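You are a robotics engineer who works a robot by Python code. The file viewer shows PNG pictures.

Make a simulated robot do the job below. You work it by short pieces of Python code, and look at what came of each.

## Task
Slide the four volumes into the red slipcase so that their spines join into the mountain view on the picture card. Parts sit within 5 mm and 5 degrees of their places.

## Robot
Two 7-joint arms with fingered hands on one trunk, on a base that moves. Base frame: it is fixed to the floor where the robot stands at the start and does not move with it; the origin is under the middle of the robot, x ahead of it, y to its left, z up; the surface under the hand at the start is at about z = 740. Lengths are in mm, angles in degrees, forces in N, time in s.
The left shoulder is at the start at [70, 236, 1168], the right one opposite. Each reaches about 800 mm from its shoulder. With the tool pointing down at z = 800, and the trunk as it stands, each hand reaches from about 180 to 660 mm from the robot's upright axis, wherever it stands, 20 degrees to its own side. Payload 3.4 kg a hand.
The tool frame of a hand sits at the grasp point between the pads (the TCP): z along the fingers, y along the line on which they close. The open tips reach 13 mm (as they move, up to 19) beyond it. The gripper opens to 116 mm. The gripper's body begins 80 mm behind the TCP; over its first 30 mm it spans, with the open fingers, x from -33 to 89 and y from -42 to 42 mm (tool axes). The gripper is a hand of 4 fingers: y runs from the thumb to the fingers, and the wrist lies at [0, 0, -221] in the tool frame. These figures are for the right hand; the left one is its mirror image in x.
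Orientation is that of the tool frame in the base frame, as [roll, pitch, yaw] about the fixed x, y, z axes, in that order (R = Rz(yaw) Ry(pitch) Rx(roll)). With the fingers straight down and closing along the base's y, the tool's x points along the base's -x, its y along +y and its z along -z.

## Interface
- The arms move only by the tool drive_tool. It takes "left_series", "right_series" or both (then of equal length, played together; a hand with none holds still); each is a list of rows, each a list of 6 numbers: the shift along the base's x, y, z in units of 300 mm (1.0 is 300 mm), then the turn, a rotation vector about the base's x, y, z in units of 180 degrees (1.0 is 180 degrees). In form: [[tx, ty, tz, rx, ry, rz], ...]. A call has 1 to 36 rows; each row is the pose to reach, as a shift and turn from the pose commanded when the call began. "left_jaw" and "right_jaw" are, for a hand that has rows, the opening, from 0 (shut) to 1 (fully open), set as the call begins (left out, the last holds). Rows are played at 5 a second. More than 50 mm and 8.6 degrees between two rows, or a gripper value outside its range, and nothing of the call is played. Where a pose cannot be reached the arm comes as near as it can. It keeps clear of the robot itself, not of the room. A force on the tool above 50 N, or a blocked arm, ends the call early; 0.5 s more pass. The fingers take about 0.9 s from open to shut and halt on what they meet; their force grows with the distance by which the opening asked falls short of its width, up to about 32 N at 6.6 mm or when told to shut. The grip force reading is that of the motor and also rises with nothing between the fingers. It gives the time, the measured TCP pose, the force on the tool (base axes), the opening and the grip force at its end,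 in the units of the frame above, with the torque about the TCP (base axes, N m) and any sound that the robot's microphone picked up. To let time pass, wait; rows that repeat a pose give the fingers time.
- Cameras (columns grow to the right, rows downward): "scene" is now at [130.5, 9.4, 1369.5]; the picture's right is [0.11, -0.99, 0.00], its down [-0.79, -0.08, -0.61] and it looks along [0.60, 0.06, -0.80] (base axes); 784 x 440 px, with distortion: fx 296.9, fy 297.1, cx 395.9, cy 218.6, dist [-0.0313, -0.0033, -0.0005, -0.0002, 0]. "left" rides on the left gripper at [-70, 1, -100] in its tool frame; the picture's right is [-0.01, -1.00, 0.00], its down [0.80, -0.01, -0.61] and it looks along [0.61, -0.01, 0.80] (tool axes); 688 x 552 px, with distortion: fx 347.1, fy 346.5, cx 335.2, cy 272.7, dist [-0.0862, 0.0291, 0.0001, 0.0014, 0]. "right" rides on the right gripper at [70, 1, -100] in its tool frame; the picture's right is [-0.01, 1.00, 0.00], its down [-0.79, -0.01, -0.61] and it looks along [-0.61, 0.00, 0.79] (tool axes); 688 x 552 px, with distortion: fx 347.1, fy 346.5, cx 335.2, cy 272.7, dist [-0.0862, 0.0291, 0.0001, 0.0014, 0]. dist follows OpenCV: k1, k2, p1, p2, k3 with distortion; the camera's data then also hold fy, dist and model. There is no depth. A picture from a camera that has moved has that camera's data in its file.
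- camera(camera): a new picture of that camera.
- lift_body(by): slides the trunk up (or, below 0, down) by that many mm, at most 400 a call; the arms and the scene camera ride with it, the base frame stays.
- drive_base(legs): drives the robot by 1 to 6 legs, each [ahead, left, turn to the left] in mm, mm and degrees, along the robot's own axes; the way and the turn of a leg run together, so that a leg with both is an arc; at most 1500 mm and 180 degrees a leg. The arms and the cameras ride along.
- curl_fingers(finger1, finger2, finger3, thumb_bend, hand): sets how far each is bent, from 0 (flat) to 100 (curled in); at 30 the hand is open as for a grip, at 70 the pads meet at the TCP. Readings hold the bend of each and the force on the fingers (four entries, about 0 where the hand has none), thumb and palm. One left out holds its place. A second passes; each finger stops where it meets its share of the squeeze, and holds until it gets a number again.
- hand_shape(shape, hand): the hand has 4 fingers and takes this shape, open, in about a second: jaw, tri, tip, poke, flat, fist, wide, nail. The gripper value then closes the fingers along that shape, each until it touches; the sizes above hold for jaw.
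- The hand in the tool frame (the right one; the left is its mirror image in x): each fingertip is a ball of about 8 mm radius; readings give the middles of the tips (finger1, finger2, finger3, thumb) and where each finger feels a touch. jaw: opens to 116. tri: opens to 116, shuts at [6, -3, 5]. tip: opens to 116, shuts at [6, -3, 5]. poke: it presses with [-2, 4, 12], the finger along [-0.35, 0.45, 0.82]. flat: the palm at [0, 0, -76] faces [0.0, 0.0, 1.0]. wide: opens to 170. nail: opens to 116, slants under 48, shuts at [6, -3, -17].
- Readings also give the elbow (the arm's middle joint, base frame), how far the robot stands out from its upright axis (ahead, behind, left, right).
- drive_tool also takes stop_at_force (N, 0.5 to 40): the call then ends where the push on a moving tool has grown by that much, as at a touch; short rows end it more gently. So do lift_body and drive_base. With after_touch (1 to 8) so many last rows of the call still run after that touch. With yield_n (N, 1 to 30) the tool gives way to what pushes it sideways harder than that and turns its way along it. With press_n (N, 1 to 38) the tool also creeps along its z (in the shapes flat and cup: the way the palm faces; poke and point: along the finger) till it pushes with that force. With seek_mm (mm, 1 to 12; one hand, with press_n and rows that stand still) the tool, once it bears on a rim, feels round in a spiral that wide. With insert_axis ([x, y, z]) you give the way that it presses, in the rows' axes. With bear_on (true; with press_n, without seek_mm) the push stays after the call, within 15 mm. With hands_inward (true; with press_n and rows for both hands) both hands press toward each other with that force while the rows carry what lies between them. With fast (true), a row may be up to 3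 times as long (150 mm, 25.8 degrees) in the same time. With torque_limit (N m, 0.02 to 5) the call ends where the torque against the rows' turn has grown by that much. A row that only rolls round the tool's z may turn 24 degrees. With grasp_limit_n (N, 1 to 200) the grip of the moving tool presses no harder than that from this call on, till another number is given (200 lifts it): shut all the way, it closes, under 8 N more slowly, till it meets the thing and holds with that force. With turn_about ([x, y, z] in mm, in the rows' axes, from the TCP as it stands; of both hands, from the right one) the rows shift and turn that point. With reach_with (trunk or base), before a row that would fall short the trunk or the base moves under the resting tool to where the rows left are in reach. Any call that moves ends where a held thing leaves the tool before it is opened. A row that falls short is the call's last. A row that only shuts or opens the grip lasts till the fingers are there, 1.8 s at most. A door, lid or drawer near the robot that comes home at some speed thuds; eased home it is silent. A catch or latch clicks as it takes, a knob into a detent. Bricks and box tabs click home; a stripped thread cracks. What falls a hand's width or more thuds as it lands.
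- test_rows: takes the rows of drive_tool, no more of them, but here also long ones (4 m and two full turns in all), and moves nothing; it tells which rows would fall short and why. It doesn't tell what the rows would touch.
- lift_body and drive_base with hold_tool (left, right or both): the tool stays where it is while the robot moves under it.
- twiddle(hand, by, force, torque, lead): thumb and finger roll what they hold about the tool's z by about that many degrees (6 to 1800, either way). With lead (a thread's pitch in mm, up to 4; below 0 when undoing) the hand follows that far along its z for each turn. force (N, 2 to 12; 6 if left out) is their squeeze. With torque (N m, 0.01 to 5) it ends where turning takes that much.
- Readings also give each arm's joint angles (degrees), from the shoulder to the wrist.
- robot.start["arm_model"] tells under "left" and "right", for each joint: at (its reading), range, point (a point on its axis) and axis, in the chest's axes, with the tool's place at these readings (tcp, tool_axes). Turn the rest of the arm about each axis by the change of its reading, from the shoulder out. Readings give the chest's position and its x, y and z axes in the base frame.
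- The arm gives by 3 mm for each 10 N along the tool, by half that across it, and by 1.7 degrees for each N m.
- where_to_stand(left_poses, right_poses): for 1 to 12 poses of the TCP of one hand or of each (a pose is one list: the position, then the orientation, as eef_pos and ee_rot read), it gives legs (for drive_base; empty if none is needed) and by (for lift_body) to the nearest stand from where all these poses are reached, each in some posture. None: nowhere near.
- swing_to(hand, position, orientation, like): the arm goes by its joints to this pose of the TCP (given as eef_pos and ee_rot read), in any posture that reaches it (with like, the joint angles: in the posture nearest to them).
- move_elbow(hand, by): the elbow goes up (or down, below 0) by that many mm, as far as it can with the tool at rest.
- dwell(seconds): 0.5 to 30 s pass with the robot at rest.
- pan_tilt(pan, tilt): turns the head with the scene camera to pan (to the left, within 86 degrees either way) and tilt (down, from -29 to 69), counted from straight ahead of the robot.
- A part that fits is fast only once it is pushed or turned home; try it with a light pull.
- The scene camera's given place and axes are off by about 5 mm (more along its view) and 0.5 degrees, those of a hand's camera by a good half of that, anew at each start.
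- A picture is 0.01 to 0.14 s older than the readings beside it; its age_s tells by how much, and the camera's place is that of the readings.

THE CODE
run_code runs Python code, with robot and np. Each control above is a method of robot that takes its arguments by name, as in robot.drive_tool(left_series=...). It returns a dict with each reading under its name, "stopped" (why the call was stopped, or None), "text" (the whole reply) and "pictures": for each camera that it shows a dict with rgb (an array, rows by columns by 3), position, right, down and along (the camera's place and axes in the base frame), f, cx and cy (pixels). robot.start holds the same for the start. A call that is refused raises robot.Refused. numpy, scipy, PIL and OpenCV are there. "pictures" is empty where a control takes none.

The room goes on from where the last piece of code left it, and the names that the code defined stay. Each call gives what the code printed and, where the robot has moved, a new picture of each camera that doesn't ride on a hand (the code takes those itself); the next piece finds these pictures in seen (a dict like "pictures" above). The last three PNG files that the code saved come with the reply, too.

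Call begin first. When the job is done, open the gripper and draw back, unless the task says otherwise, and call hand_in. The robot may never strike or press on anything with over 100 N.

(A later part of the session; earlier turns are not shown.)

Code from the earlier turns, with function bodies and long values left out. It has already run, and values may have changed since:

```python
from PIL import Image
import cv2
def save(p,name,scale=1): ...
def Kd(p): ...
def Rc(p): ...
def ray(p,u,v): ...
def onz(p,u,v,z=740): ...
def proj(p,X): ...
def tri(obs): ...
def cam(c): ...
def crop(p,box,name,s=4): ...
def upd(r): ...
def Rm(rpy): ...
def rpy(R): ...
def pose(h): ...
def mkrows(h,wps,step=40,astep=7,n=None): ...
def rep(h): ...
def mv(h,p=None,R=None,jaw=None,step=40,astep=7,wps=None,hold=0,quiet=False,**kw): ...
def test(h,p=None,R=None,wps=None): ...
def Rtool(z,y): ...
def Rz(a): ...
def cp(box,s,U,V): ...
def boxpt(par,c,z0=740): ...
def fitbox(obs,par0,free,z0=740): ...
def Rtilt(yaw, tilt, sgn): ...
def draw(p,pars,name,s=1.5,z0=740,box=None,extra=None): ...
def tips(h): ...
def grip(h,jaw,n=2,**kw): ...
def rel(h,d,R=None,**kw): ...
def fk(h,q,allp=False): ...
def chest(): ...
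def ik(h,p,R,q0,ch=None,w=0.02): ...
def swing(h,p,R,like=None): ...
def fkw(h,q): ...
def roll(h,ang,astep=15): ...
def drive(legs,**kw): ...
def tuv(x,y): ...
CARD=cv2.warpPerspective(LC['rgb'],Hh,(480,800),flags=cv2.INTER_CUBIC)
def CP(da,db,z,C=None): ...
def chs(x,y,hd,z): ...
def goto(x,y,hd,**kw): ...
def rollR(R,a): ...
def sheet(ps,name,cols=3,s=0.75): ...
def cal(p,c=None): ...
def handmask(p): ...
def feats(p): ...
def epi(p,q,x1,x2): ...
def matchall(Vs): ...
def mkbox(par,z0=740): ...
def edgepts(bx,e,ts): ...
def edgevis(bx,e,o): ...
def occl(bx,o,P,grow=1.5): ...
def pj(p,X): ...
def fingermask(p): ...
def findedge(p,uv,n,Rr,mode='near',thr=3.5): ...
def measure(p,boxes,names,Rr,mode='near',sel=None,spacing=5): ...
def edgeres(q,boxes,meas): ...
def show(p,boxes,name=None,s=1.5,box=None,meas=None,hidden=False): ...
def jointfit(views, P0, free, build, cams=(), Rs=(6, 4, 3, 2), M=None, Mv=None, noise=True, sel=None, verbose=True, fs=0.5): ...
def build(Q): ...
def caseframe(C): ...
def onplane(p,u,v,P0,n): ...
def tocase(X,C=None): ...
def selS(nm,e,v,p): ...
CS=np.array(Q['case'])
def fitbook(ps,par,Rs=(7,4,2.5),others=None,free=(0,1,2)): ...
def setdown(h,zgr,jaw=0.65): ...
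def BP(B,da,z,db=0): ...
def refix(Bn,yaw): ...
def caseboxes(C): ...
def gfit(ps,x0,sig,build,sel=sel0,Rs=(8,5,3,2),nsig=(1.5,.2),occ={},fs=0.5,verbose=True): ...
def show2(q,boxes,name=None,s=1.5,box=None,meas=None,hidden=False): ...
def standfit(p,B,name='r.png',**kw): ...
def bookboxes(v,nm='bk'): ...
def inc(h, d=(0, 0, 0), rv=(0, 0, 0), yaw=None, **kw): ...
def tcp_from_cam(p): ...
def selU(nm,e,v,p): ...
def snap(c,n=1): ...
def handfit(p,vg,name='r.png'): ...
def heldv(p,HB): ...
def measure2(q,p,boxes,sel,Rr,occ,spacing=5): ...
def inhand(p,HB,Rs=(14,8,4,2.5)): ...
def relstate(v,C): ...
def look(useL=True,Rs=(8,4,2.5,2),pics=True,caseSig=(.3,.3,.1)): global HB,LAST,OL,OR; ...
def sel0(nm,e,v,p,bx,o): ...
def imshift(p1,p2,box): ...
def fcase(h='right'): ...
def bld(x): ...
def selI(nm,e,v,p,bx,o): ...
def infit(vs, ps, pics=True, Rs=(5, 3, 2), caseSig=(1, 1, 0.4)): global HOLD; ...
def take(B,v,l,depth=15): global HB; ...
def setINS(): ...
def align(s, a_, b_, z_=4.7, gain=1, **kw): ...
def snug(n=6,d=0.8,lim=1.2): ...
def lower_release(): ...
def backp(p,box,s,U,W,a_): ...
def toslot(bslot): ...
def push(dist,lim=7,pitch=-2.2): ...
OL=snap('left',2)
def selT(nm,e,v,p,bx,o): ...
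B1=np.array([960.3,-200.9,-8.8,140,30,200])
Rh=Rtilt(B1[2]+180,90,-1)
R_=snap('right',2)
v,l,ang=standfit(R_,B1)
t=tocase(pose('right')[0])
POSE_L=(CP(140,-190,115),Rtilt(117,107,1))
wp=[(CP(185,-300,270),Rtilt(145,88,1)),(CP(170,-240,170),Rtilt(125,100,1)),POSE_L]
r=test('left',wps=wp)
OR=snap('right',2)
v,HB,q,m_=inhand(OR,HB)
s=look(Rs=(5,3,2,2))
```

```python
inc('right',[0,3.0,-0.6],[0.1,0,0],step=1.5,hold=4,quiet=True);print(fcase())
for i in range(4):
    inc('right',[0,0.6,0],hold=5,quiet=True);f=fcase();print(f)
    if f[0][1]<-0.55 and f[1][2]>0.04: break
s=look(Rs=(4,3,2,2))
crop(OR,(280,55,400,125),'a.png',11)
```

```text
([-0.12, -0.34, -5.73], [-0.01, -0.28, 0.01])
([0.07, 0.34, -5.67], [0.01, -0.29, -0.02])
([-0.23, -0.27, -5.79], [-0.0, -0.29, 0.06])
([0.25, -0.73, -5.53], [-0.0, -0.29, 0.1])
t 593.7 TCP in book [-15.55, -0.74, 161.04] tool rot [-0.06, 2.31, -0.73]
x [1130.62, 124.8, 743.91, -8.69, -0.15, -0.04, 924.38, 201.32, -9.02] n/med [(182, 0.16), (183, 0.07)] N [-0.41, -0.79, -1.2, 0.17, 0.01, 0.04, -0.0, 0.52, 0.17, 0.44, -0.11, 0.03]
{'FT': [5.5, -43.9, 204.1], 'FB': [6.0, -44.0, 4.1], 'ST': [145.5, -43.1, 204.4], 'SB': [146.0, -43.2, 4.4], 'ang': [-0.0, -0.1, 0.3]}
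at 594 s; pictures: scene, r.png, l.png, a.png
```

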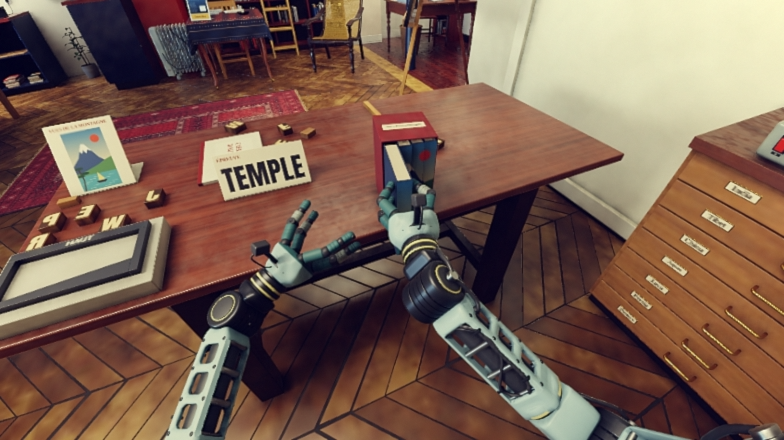

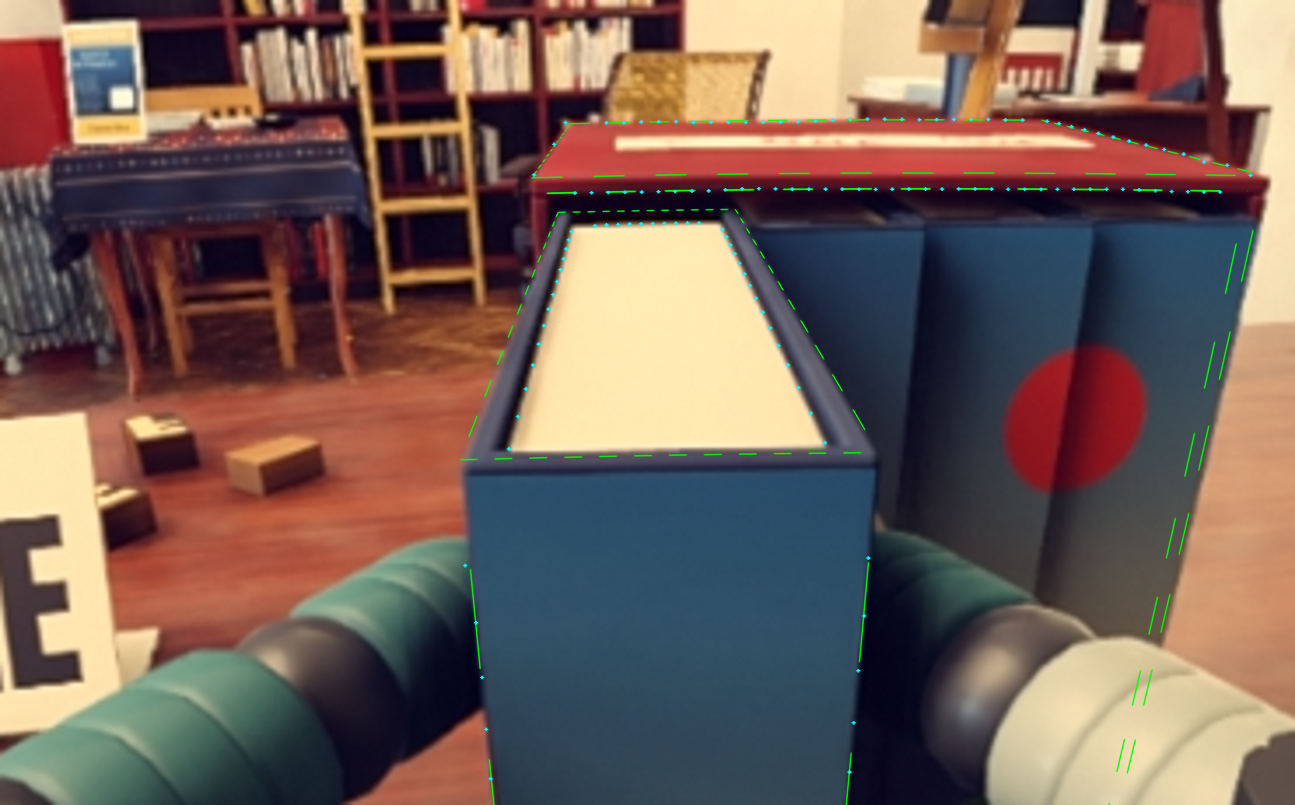

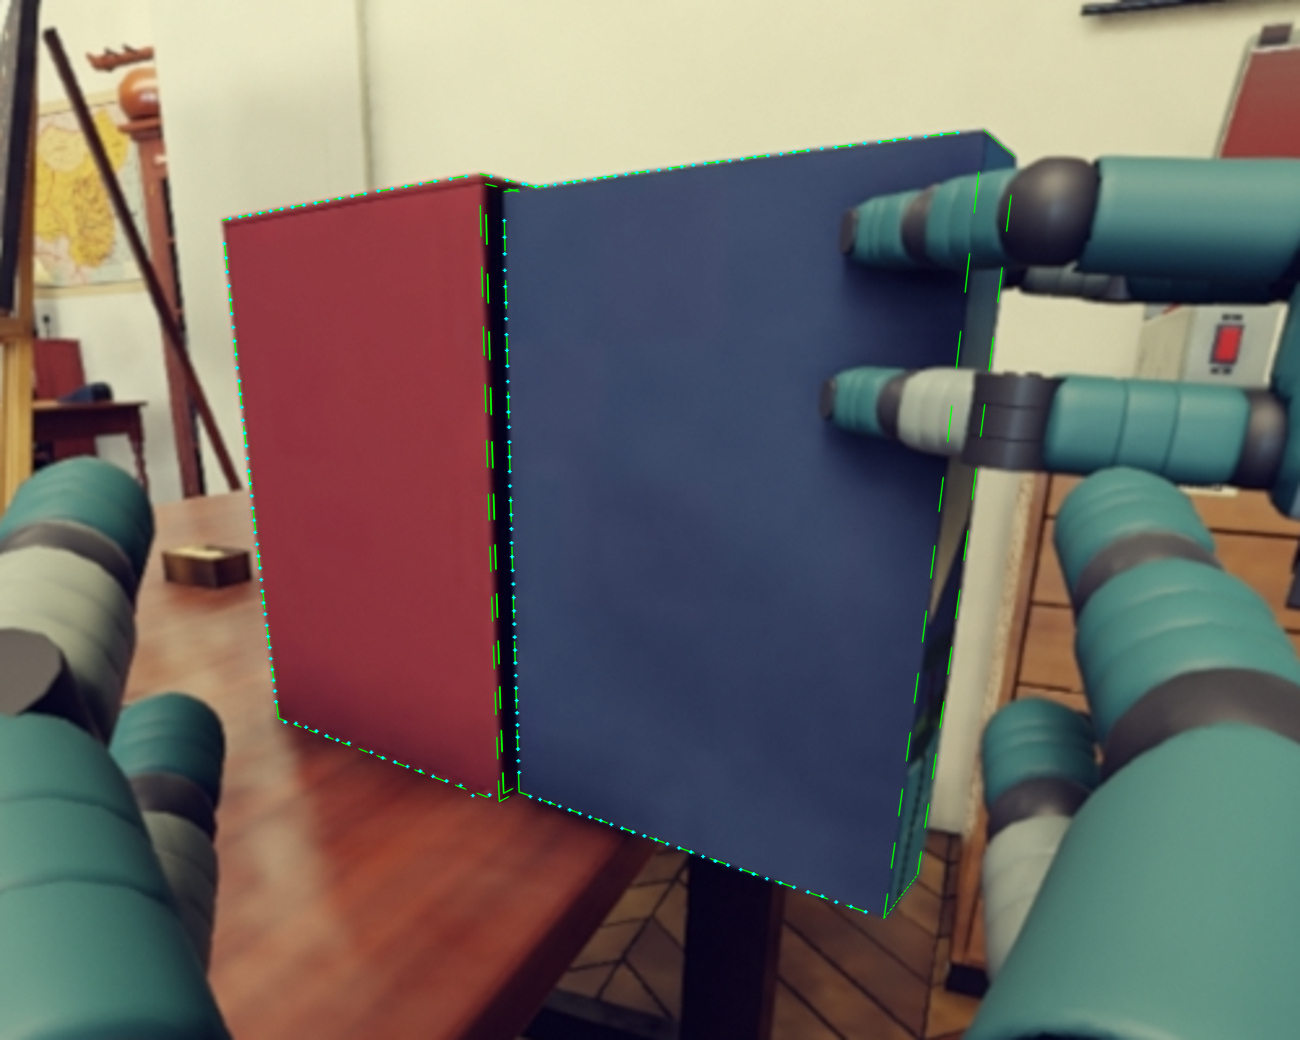

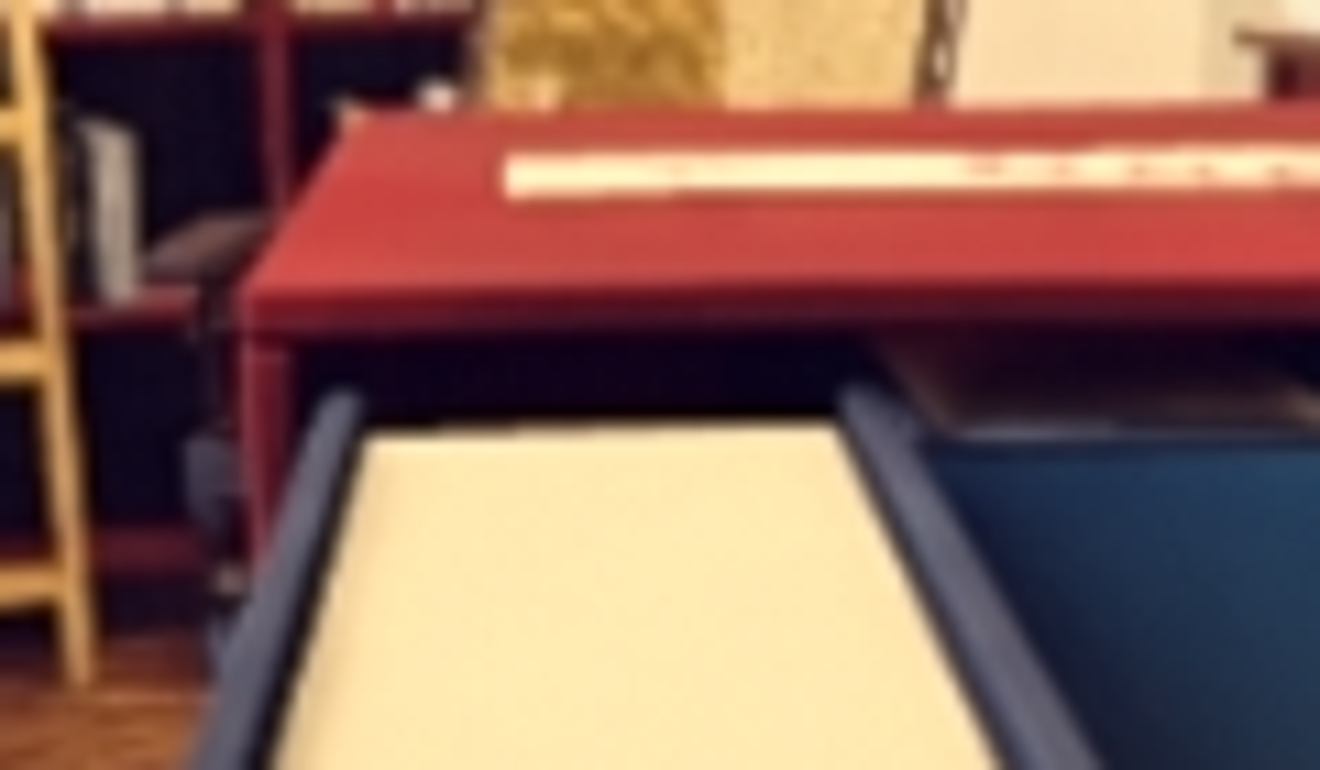

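```python
r=inc('right',[-16,-0.4,0.6],step=2,stop_at_force=3,hold=3,quiet=True);print(fcase())
assert not r['stopped']
inc('right',[0,-1.1,0],hold=3,quiet=True);print(fcase())
for i in range(3):
    r=inc('right',[-26,0,0],step=4,stop_at_force=3.5,hold=3,quiet=True);f=fcase();print(f)
    if r['stopped']: break
    if abs(f[0][1])>0.9: inc('right',[0,0.6*np.sign(f[0][1]),0],quiet=True)
OR=snap('right',2);OL2=snap('left',2);print(imshift(OL,OL2,(175,50,280,160)),imshift(OL,OL2,(230,260,285,320)))
crop(OR,(200,60,688,260),'r.png',3);crop(OL2,(100,0,600,400),'l.png',2)
```

```text
([0.04, 0.12, -5.95], [0.0, -0.27, 0.01])
([0.05, -0.07, -5.38], [-0.01, -0.33, 0.0])
([0.02, -0.25, -5.86], [0.0, -0.33, 0.01])
([1.31, 0.09, -4.56], [-0.05, -0.3, 0.07])
STOPPED stopped in row 6 (right hand): the force on the tool changed by as much as was asked; the commanded pose now lies on the row's line, as far along as the tool got
([1.31, 0.09, -4.56], [-0.06, -0.16, 0.02])
[0.23999999463558197, -0.6399999856948853] [0.44999998807907104, -0.38999998569488525]
at 603 s; pictures: scene, r.png, l.png
```

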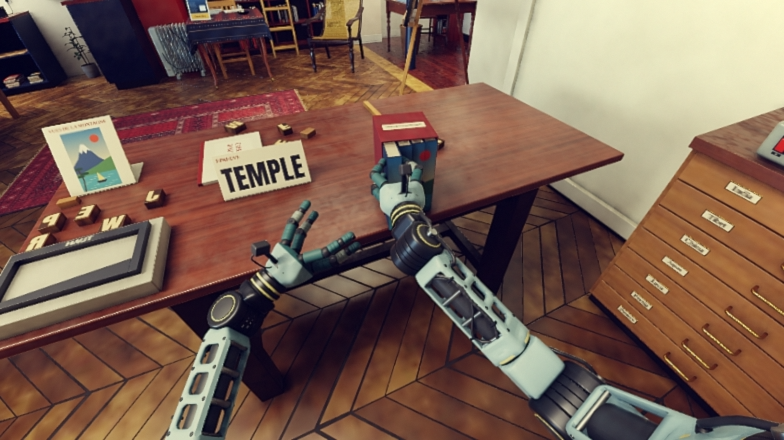

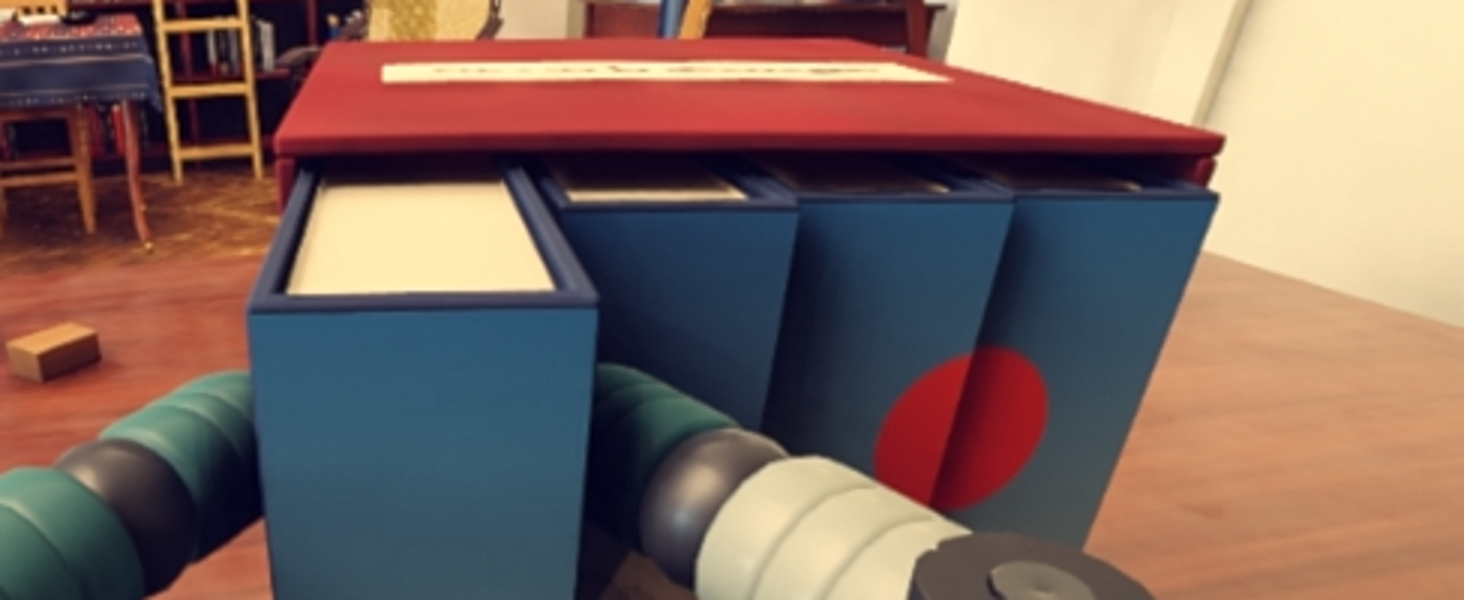

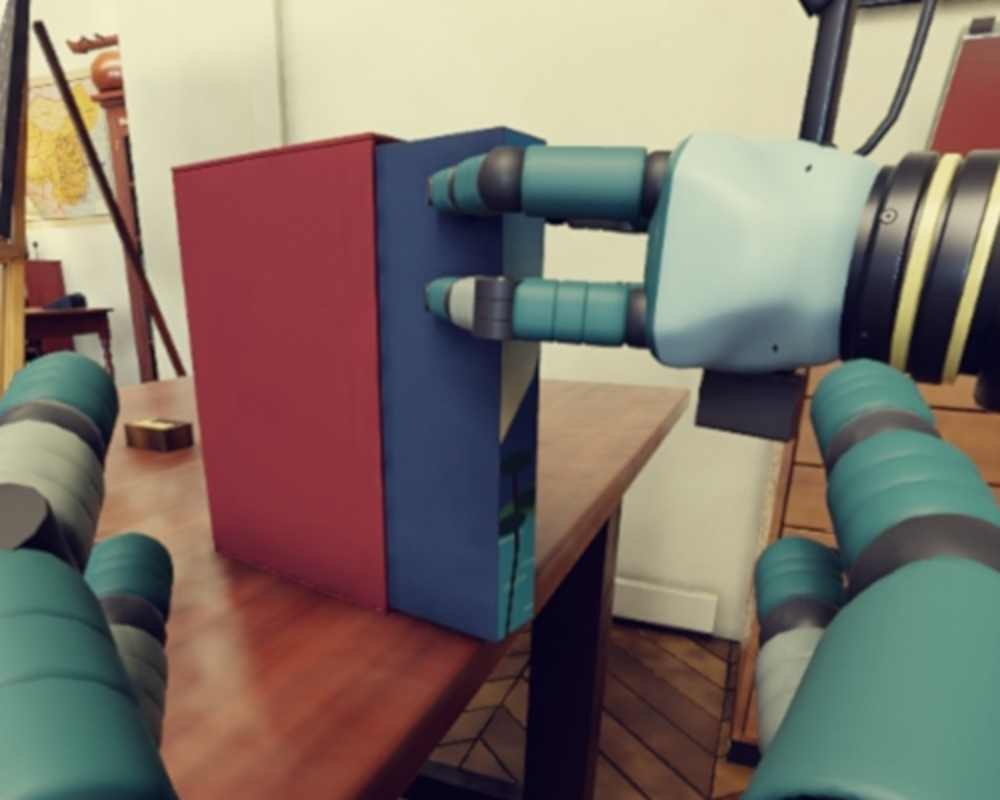

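```python
upd(robot.dwell(seconds=0.5));print(fcase())
r=inc('right',[-5,0,0],step=2,stop_at_force=5,hold=3,quiet=True);print(fcase())
lower_release()
OR=snap('right',2);OL=snap('left',2)
x=infit({'bk4':(6,46),'bk3':(9,16),'bk2':(15,-14),'bk1':(50,-45)},[OR,OL],Rs=(5,3,2))
print(tocase(OR['tcp'][0]))
```

```text
([-1.97, 2.56, -5.75], [-0.18, -0.18, 0.04])
([1.25, 0.94, -4.18], [-0.12, -0.21, 0.01])
([0.84, -0.01, -2.76], [-0.16, -0.19, 0.05])
([1.34, 0.78, -1.42], [-0.15, -0.08, -0.01])
right pos [1026.9  138.9  905.2] rot [  1.3 -87.2 -10.7] F [-1.3 -0.9 -0.2] M [0.02, 0.0, 0.01] w 58.0 g 0.1 q [ 24.7  11.  -31.3  96.8 -43.8 -39.7 148.8] elb [1516.5  225.6  807.3]
  tips [[18.8, 36.4, 5.7], [-18.9, 36.7, 4.9], [-19.1, -37.0, 5.2], [19.0, -36.8, 4.1]] ff [0.0, 0.0, 0.0, 0.0, 0.0, 0.0]
x [925.43, 200.94, -9.07, 6.45, 45.0, -0.01, 0.07, 3.65, 19.56, 0.01, -0.03, 8.99, -11.81, -0.0, -0.09, 51.75, -43.39, -0.0, -0.01] n/med [(268, 0.19), (158, 0.18)] N [-0.24, -2.07, 4.51, 0.03, -0.11, -0.0, 1.07, 0.28, 0.58, 0.37, 0.0, 0.14]
[ 85.3 -44.6 165.1]
at 612 s; pictures: scene, r.png, l.png
```

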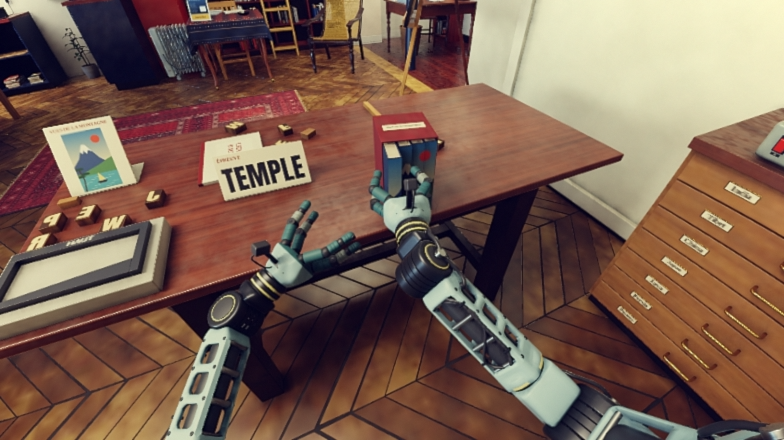

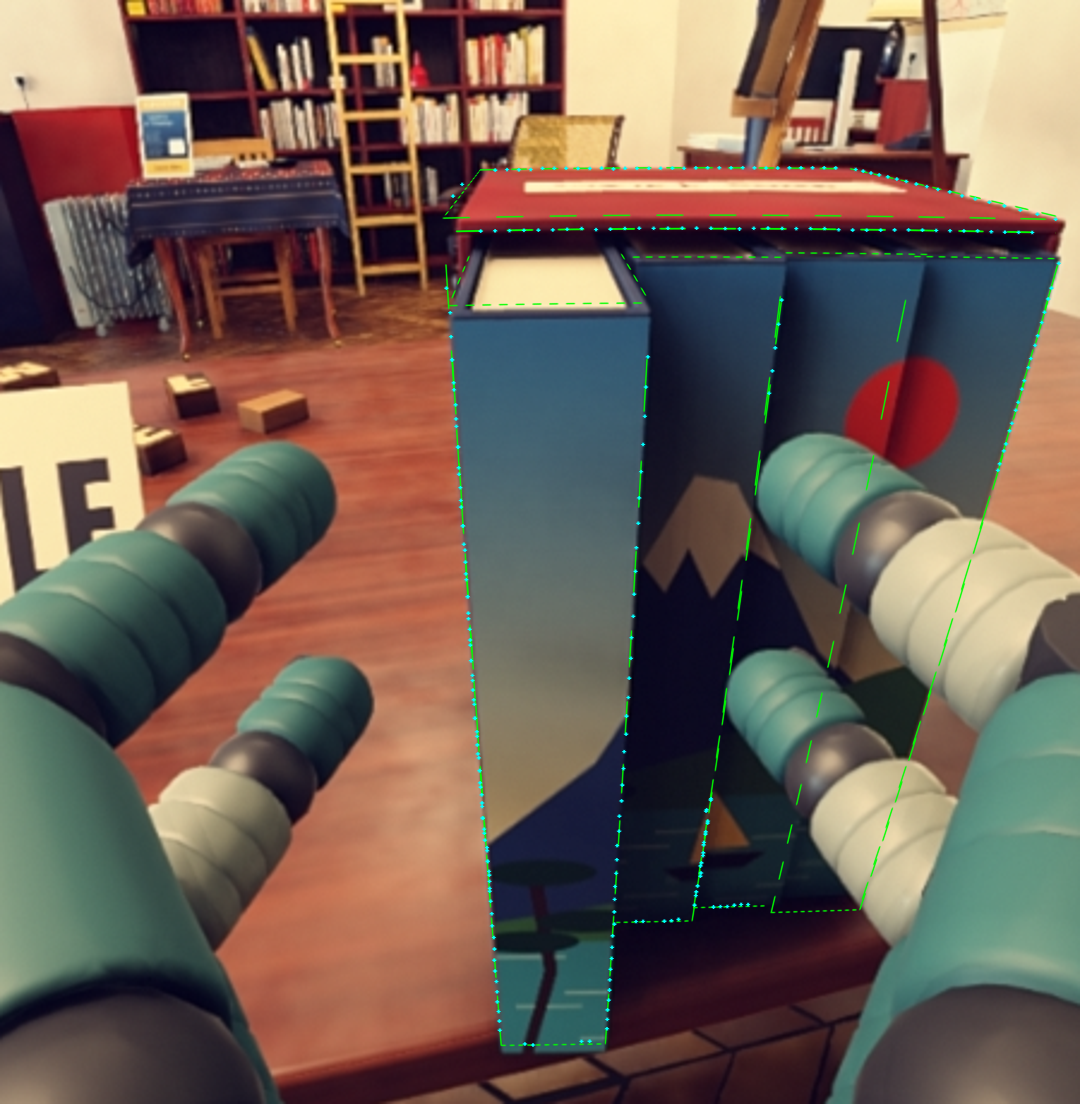

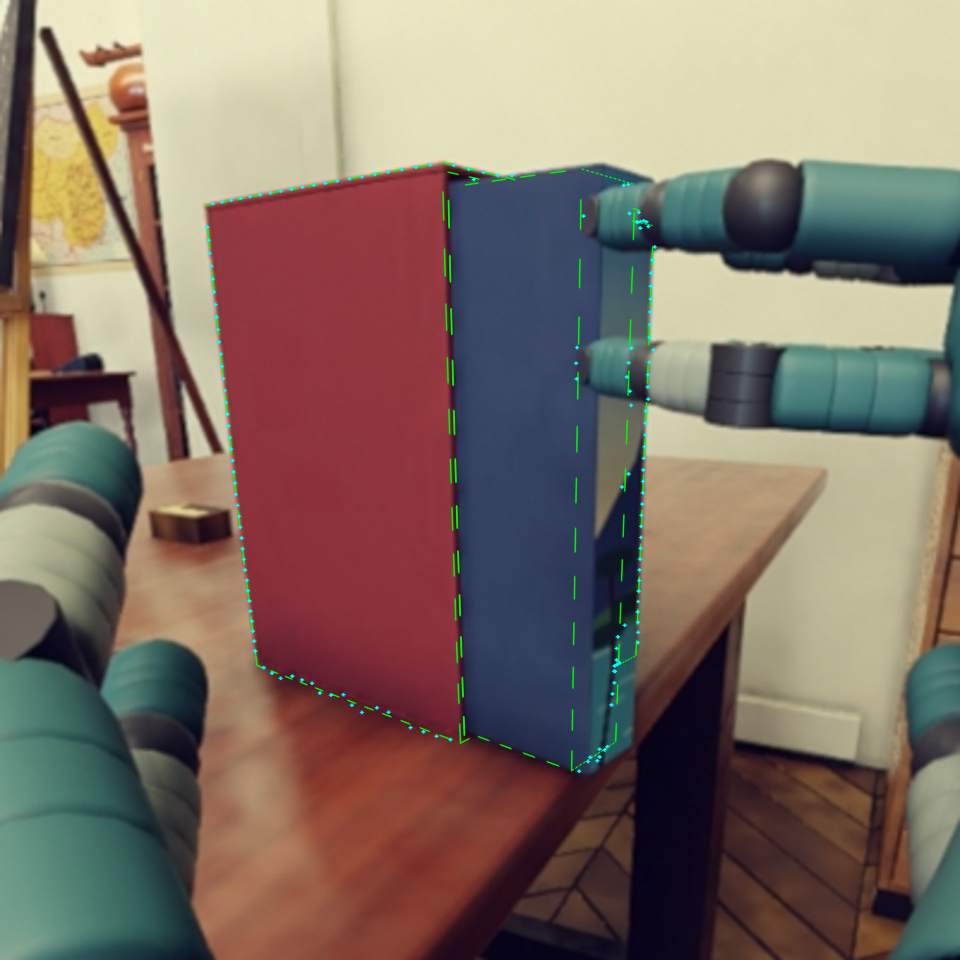

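```python
inc('right',[0,0,-75],[0,-2.7,0],step=15,jaw=0.0,hold=3,quiet=True)
r=inc('right',[-60,0,0],step=4,stop_at_force=7,hold=2);print(fcase(),tocase(pose('right')[0]))
o=snap('left',2);print(imshift(OL,o,(175,50,280,160)),imshift(OL,o,(230,260,285,320)))
crop(o,(100,0,600,400),'l.png',2)
```

```text
right pos [1012.   140.8  830.4] rot [ 68.8 -89.8 -78.5] F [ 4.3 -0.3  0.2] M [0.0, 0.08, -0.04] w 0.1 g 31.8 q [ 19.8   1.5 -23.2  84.4 -57.1 -27.4 153.4] elb [1528.2  179.2  795.7]
([3.24, 0.35, -0.55], [-0.01, 0.08, -0.04]) [ 26.3 -46.   90.9]
[0.2199999988079071, 0.14000000059604645] [0.23999999463558197, -0.11999999731779099]
at 618 s; pictures: scene, l.png
```

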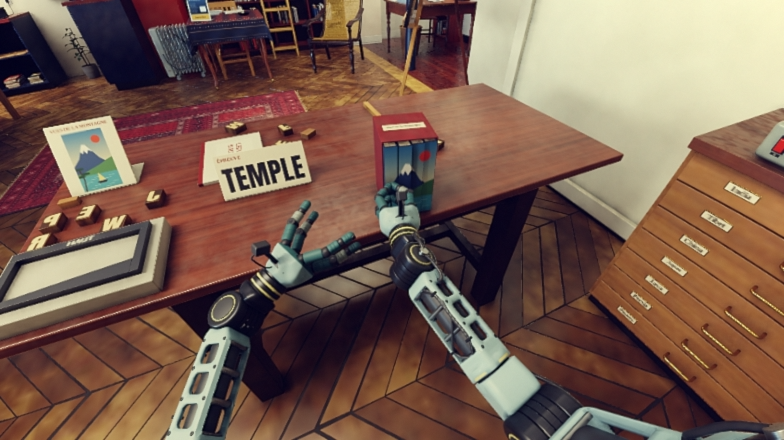

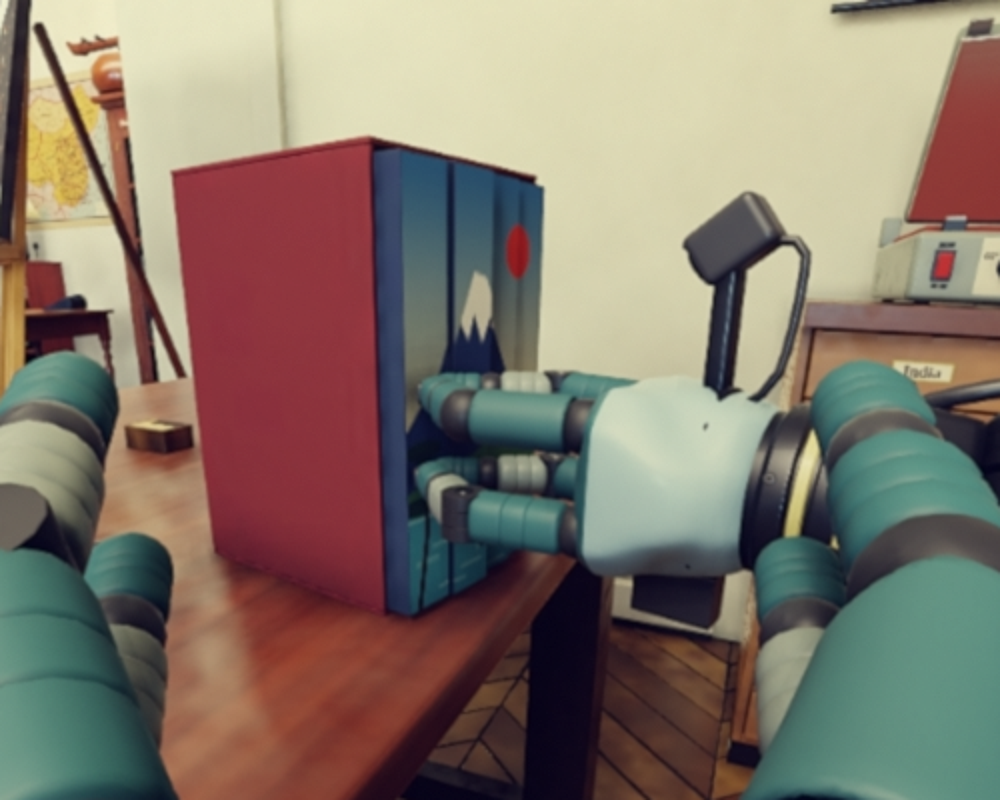

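```python
def home(bc,a_start=36,a_fast=22,lim=7.0):
    t=tocase(pose('right')[0])
    inc('right',[a_start-t[0],0,0],step=10,quiet=True)
    inc('right',[0,bc-t[1],0],step=10,quiet=True)
    ref=snap('left',2)
    r=inc('right',[a_fast-a_start,0,0],step=2,hold=2,quiet=True,stop_at_force=9)
    log=[]
    for i in range(14):
        inc('right',[-1,0,0],hold=3,quiet=True);f=fcase()[0]
        sh=imshift(ref,snap('left'),(175,60,260,160))
        log.append((round(float(tocase(pose('right')[0])[0]),1),f[0],round(sh[0],1)))
        if f[0]>lim or abs(sh[0])>0.7: break
    print(bc,log)
home(-14)
home(16)
home(46)
home(-45)
```

```text
-14 [(20.9, 3.3, -0.1), (20.8, 3.02, -0.1), (19.6, 2.51, -0.1), (18.4, 2.94, -0.0), (18.4, 3.07, -0.1), (15.6, 3.1, -0.1), (15.3, 4.77, -0.2), (17.2, 8.37, -0.3)]
16 [(19.3, 2.14, 0.1), (16.1, 3.53, -0.2), (16.0, 5.23, -0.0), (15.8, 7.1, -0.2)]
46 [(20.1, 0.83, 0.1), (19.3, 2.57, -0.1), (17.2, 2.3, 0.1), (17.0, 2.08, 0.2), (15.9, 2.95, 0.1), (15.8, 4.69, 0.0), (15.4, 7.37, -0.3)]
-45 [(17.5, 3.71, -0.3), (17.4, 3.7, -0.3), (17.9, 3.88, -0.4), (15.6, 3.59, -0.3), (15.2, 4.33, -0.4), (15.0, 6.93, -0.2), (15.8, 9.31, -0.5)]
at 659 s; pictures: scene
```

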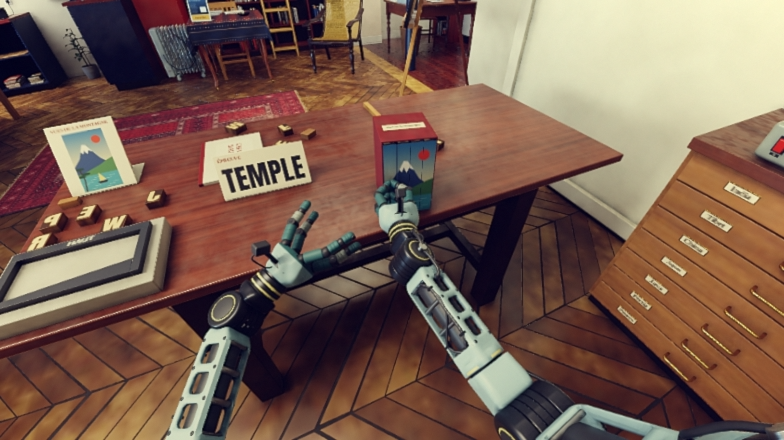

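```python
inc('right',[50,0,0],step=12,quiet=True)
mv('right',CP(110,0,140),Rtilt(171,95,-1),jaw=1,step=20,hold=3)
FR=snap('right',4)
q=cal(FR);P=np.array([CP(3,-68,214),CP(3,68,214),CP(3,68,-5),CP(3,-68,-5)])
W_,H_=544,876
uu,vv=np.meshgrid(np.linspace(0,1,W_),np.linspace(0,1,H_))
X=P[0]+uu.reshape(-1,1)*(P[1]-P[0])+vv.reshape(-1,1)*(P[3]-P[0])
mp=pj(q,X).reshape(H_,W_,2).astype(np.float32)
rect=cv2.remap(FR['rgb'],mp[...,0],mp[...,1],cv2.INTER_CUBIC)
cd=np.full((H_,W_,3),255,np.uint8);cd[46:846,32:512]=CARD
Image.fromarray(np.hstack([rect,cd])).save('cmp.png')
mv('right',wps=[(CP(80,0,280),Rtilt(171,75,-1)),(CP(-25,0,290),Rtilt(171,50,-1))],step=25,astep=6,hold=1)
T2=snap('right',4)
x,qs,ms=gfit([T2],CS[:3],[3,3,2],lambda x:caseboxes(x),sel=selT,Rs=(7,4,2),nsig=None)
print(tocase(qs[0]['position']))
crop(T2,(180,130,490,420),'top.png',4)
OL=snap('left',3);crop(OL,(160,40,420,330),'l.png',3.5)
```

```text
right pos [1103.5  173.3  879.5] rot [  4.2 -85.1 -13.5] F [ 0.1 -0.3  0.2] M [0.03, -0.03, -0.01] w 115.5 g 0.0 q [  3.9  11.9 -21.  112.7 -47.9 -30.8 144.7] elb [1607.1  217.9  778.4]
right pos [ 968.   193.  1028.7] rot [-179.8  -50.   170.8] F [ 0.7 -0.3 -1. ] M [0.03, 0.01, 0.02] w 115.5 g 0.1 q [ 72.3   2.9 -18.6  64.5   8.9 -85.  106.2] elb [1374.1  209.3  987.4]
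x [923.48, 202.17, -9.08] n/med [(118, 0.4)] N []
[  6.3  -1.  406.4]
at 665 s; pictures: scene, cmp.png, top.png, l.png
```

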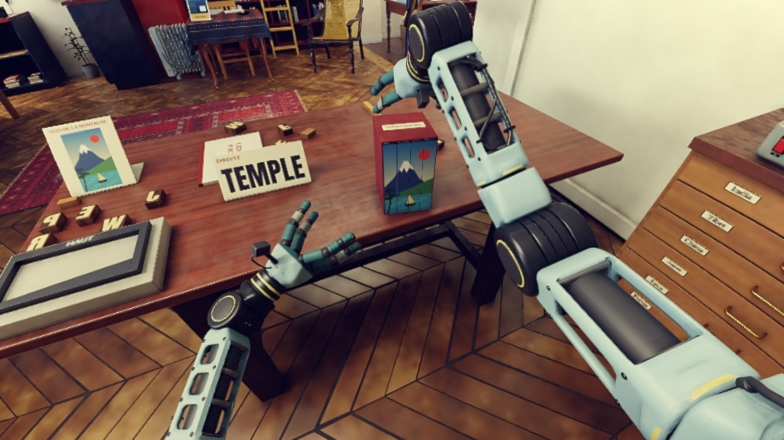

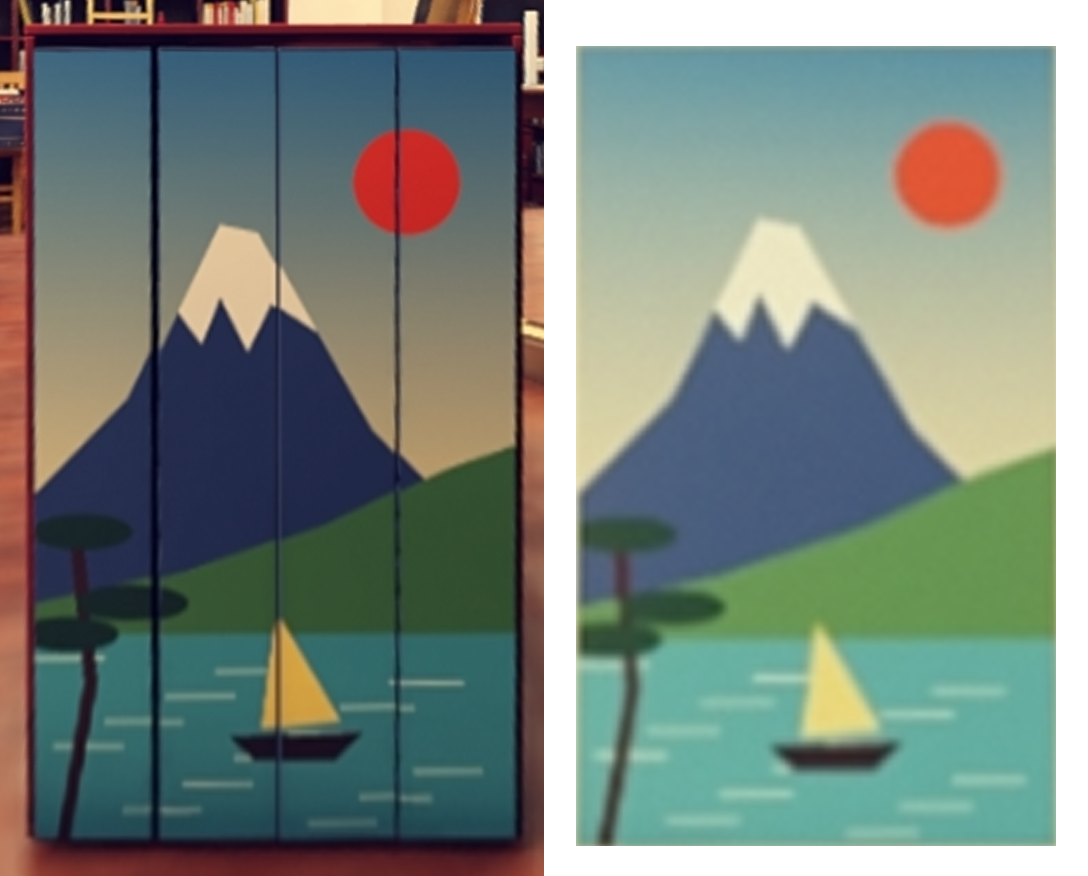

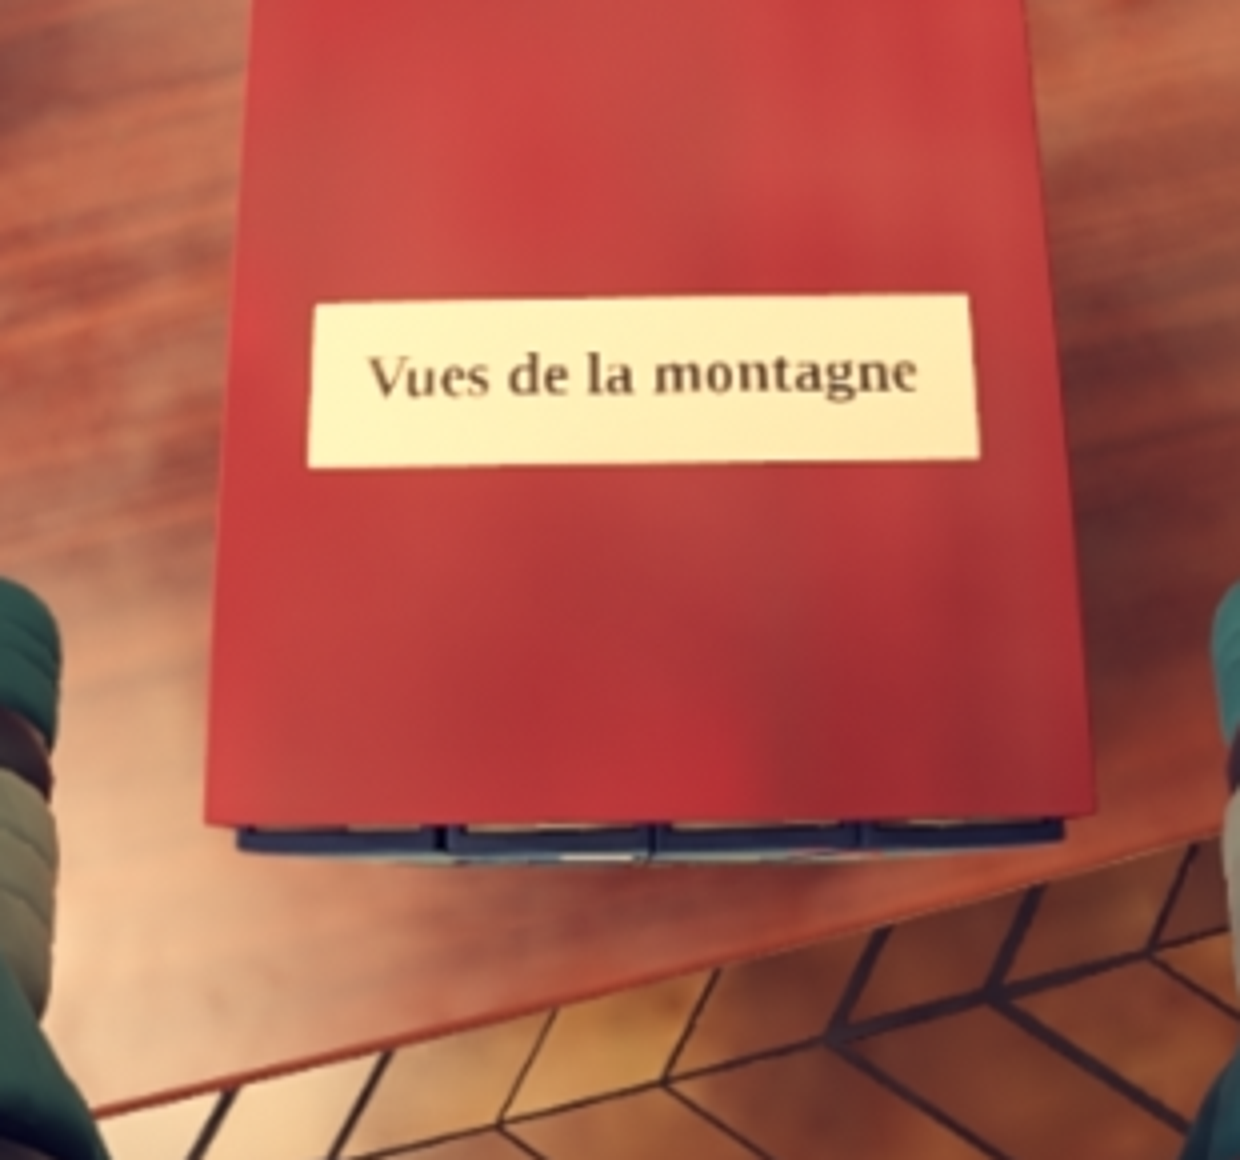

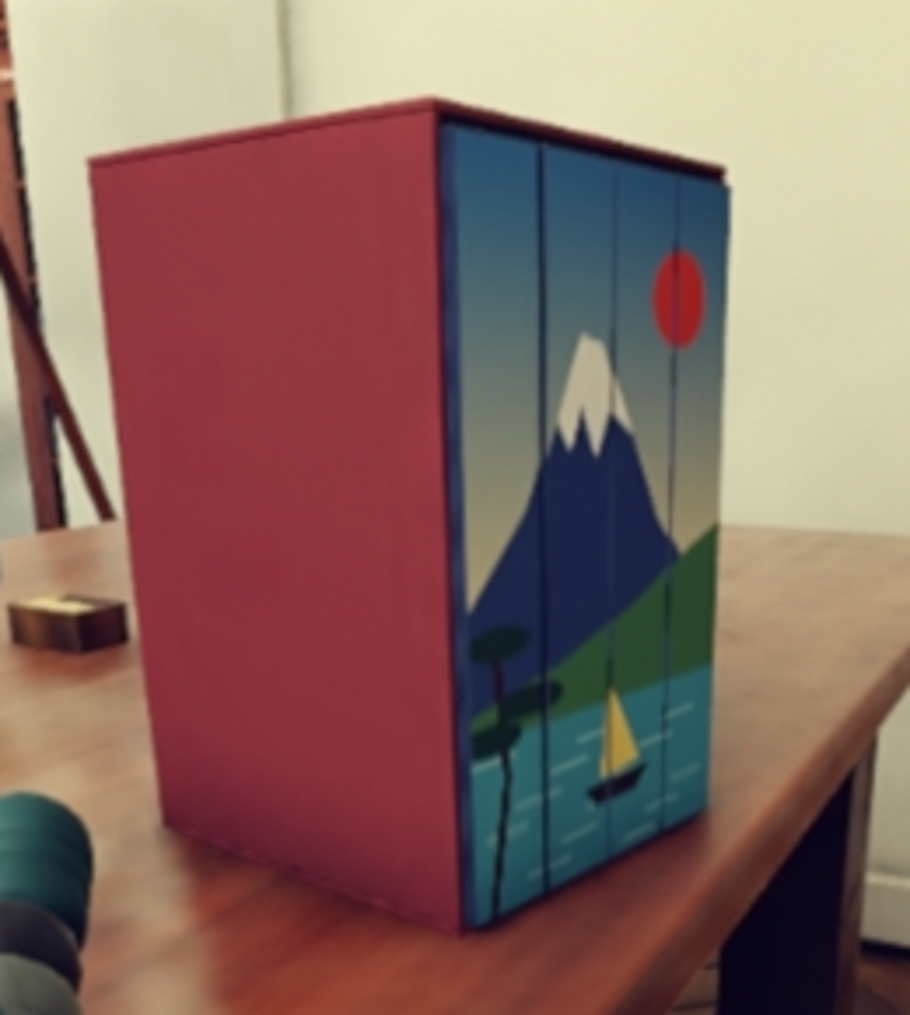

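```python
mv('right',wps=[(CP(100,40,310),Rtilt(171,75,-1)),(CP(170,120,300),Rtilt(171,80,-1))],step=25,astep=6,jaw=1)
mv('left',wps=[(CP(180,-260,190),Rtilt(130,98,1)),(CP(170,-380,300),Rtilt(171,80,1))],step=25,astep=6,jaw=1)
upd(robot.dwell(seconds=3))
robot.pan_tilt(pan=0,tilt=38)
S=snap('scene',2);save(S,'s.png',2)
```

```text
right pos [1180.7  283.7 1041.3] rot [-179.9  -80.1  171.1] F [-0.1  0.4  1. ] M [0.03, 0.03, 0.03] w 115.5 g 0.0 q [ 19.4  26.8   4.4 138.4  16.4 -76.3 107.8] elb [1551.   303.6  825.6]
left pos [1102.2 -210.3 1038.9] rot [-179.4   79.9   -8.3] F [ 0.3  0.2 -0.6] M [0.0, 0.05, 0.03] w 116.0 g 0.1 q [ 23.2   3.3  -5.2 137.7  -1.9 -80.8  95.9] elb [1439.7 -295.6  802.1]
at 675 s; pictures: scene, s.png
```

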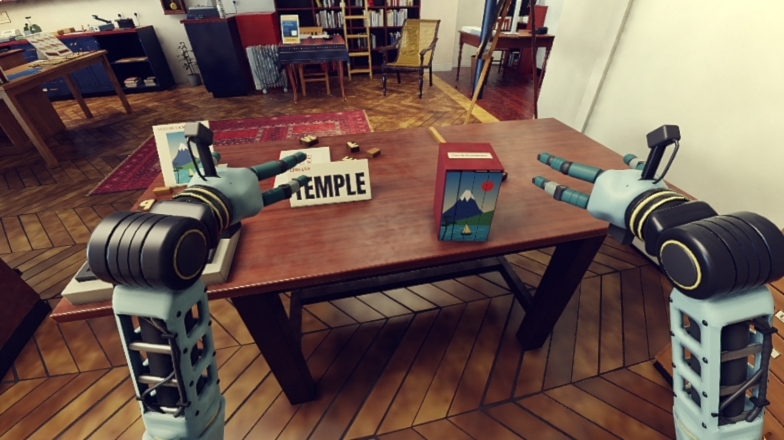

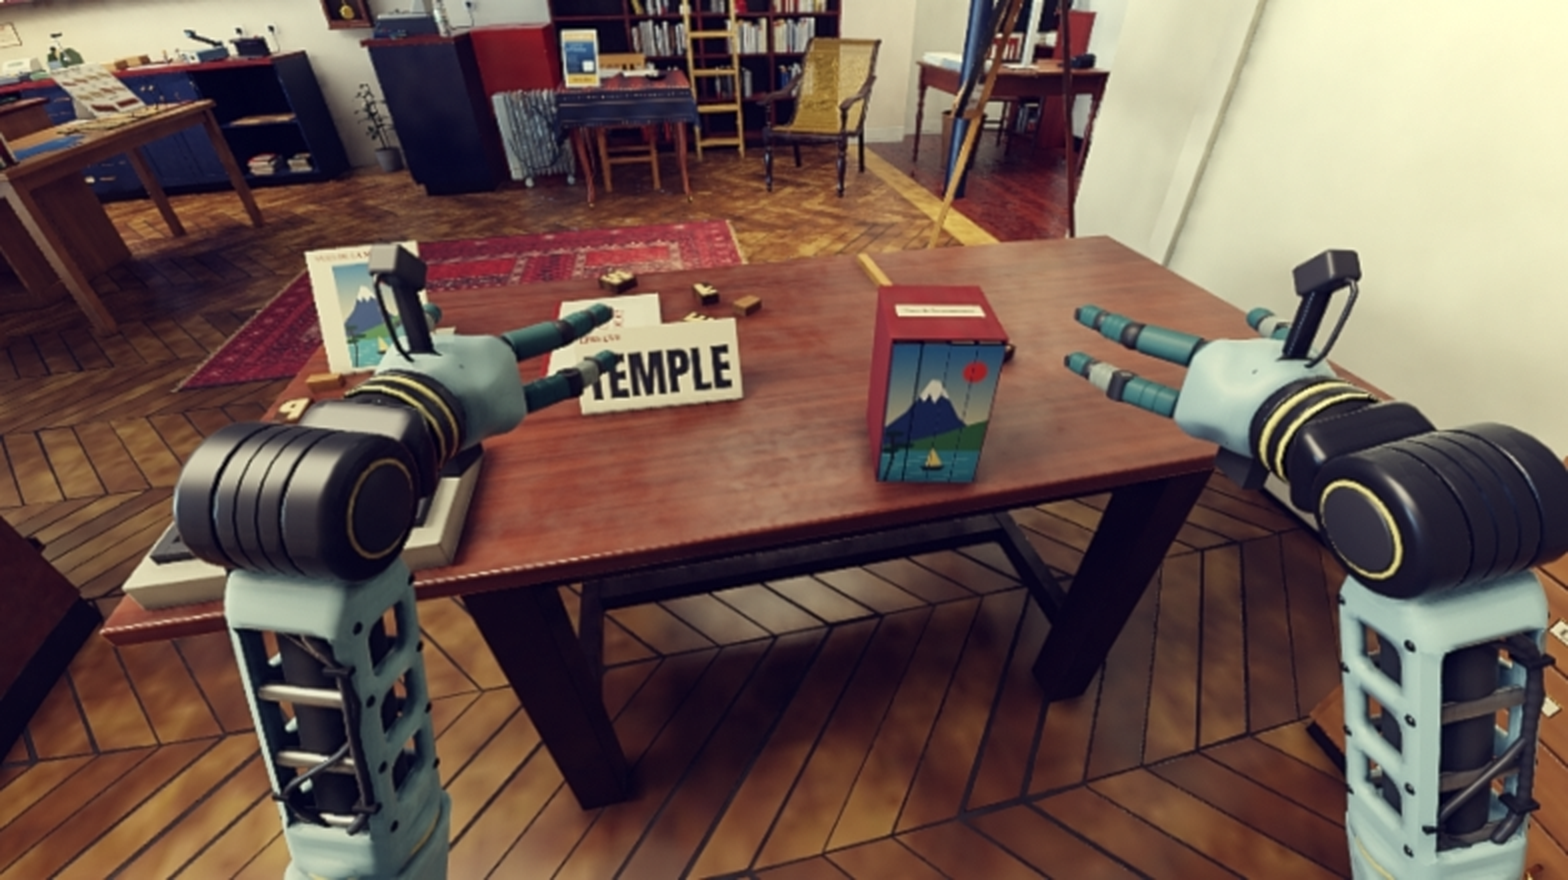

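Request:
hand_in()

```text
Handed in.
```

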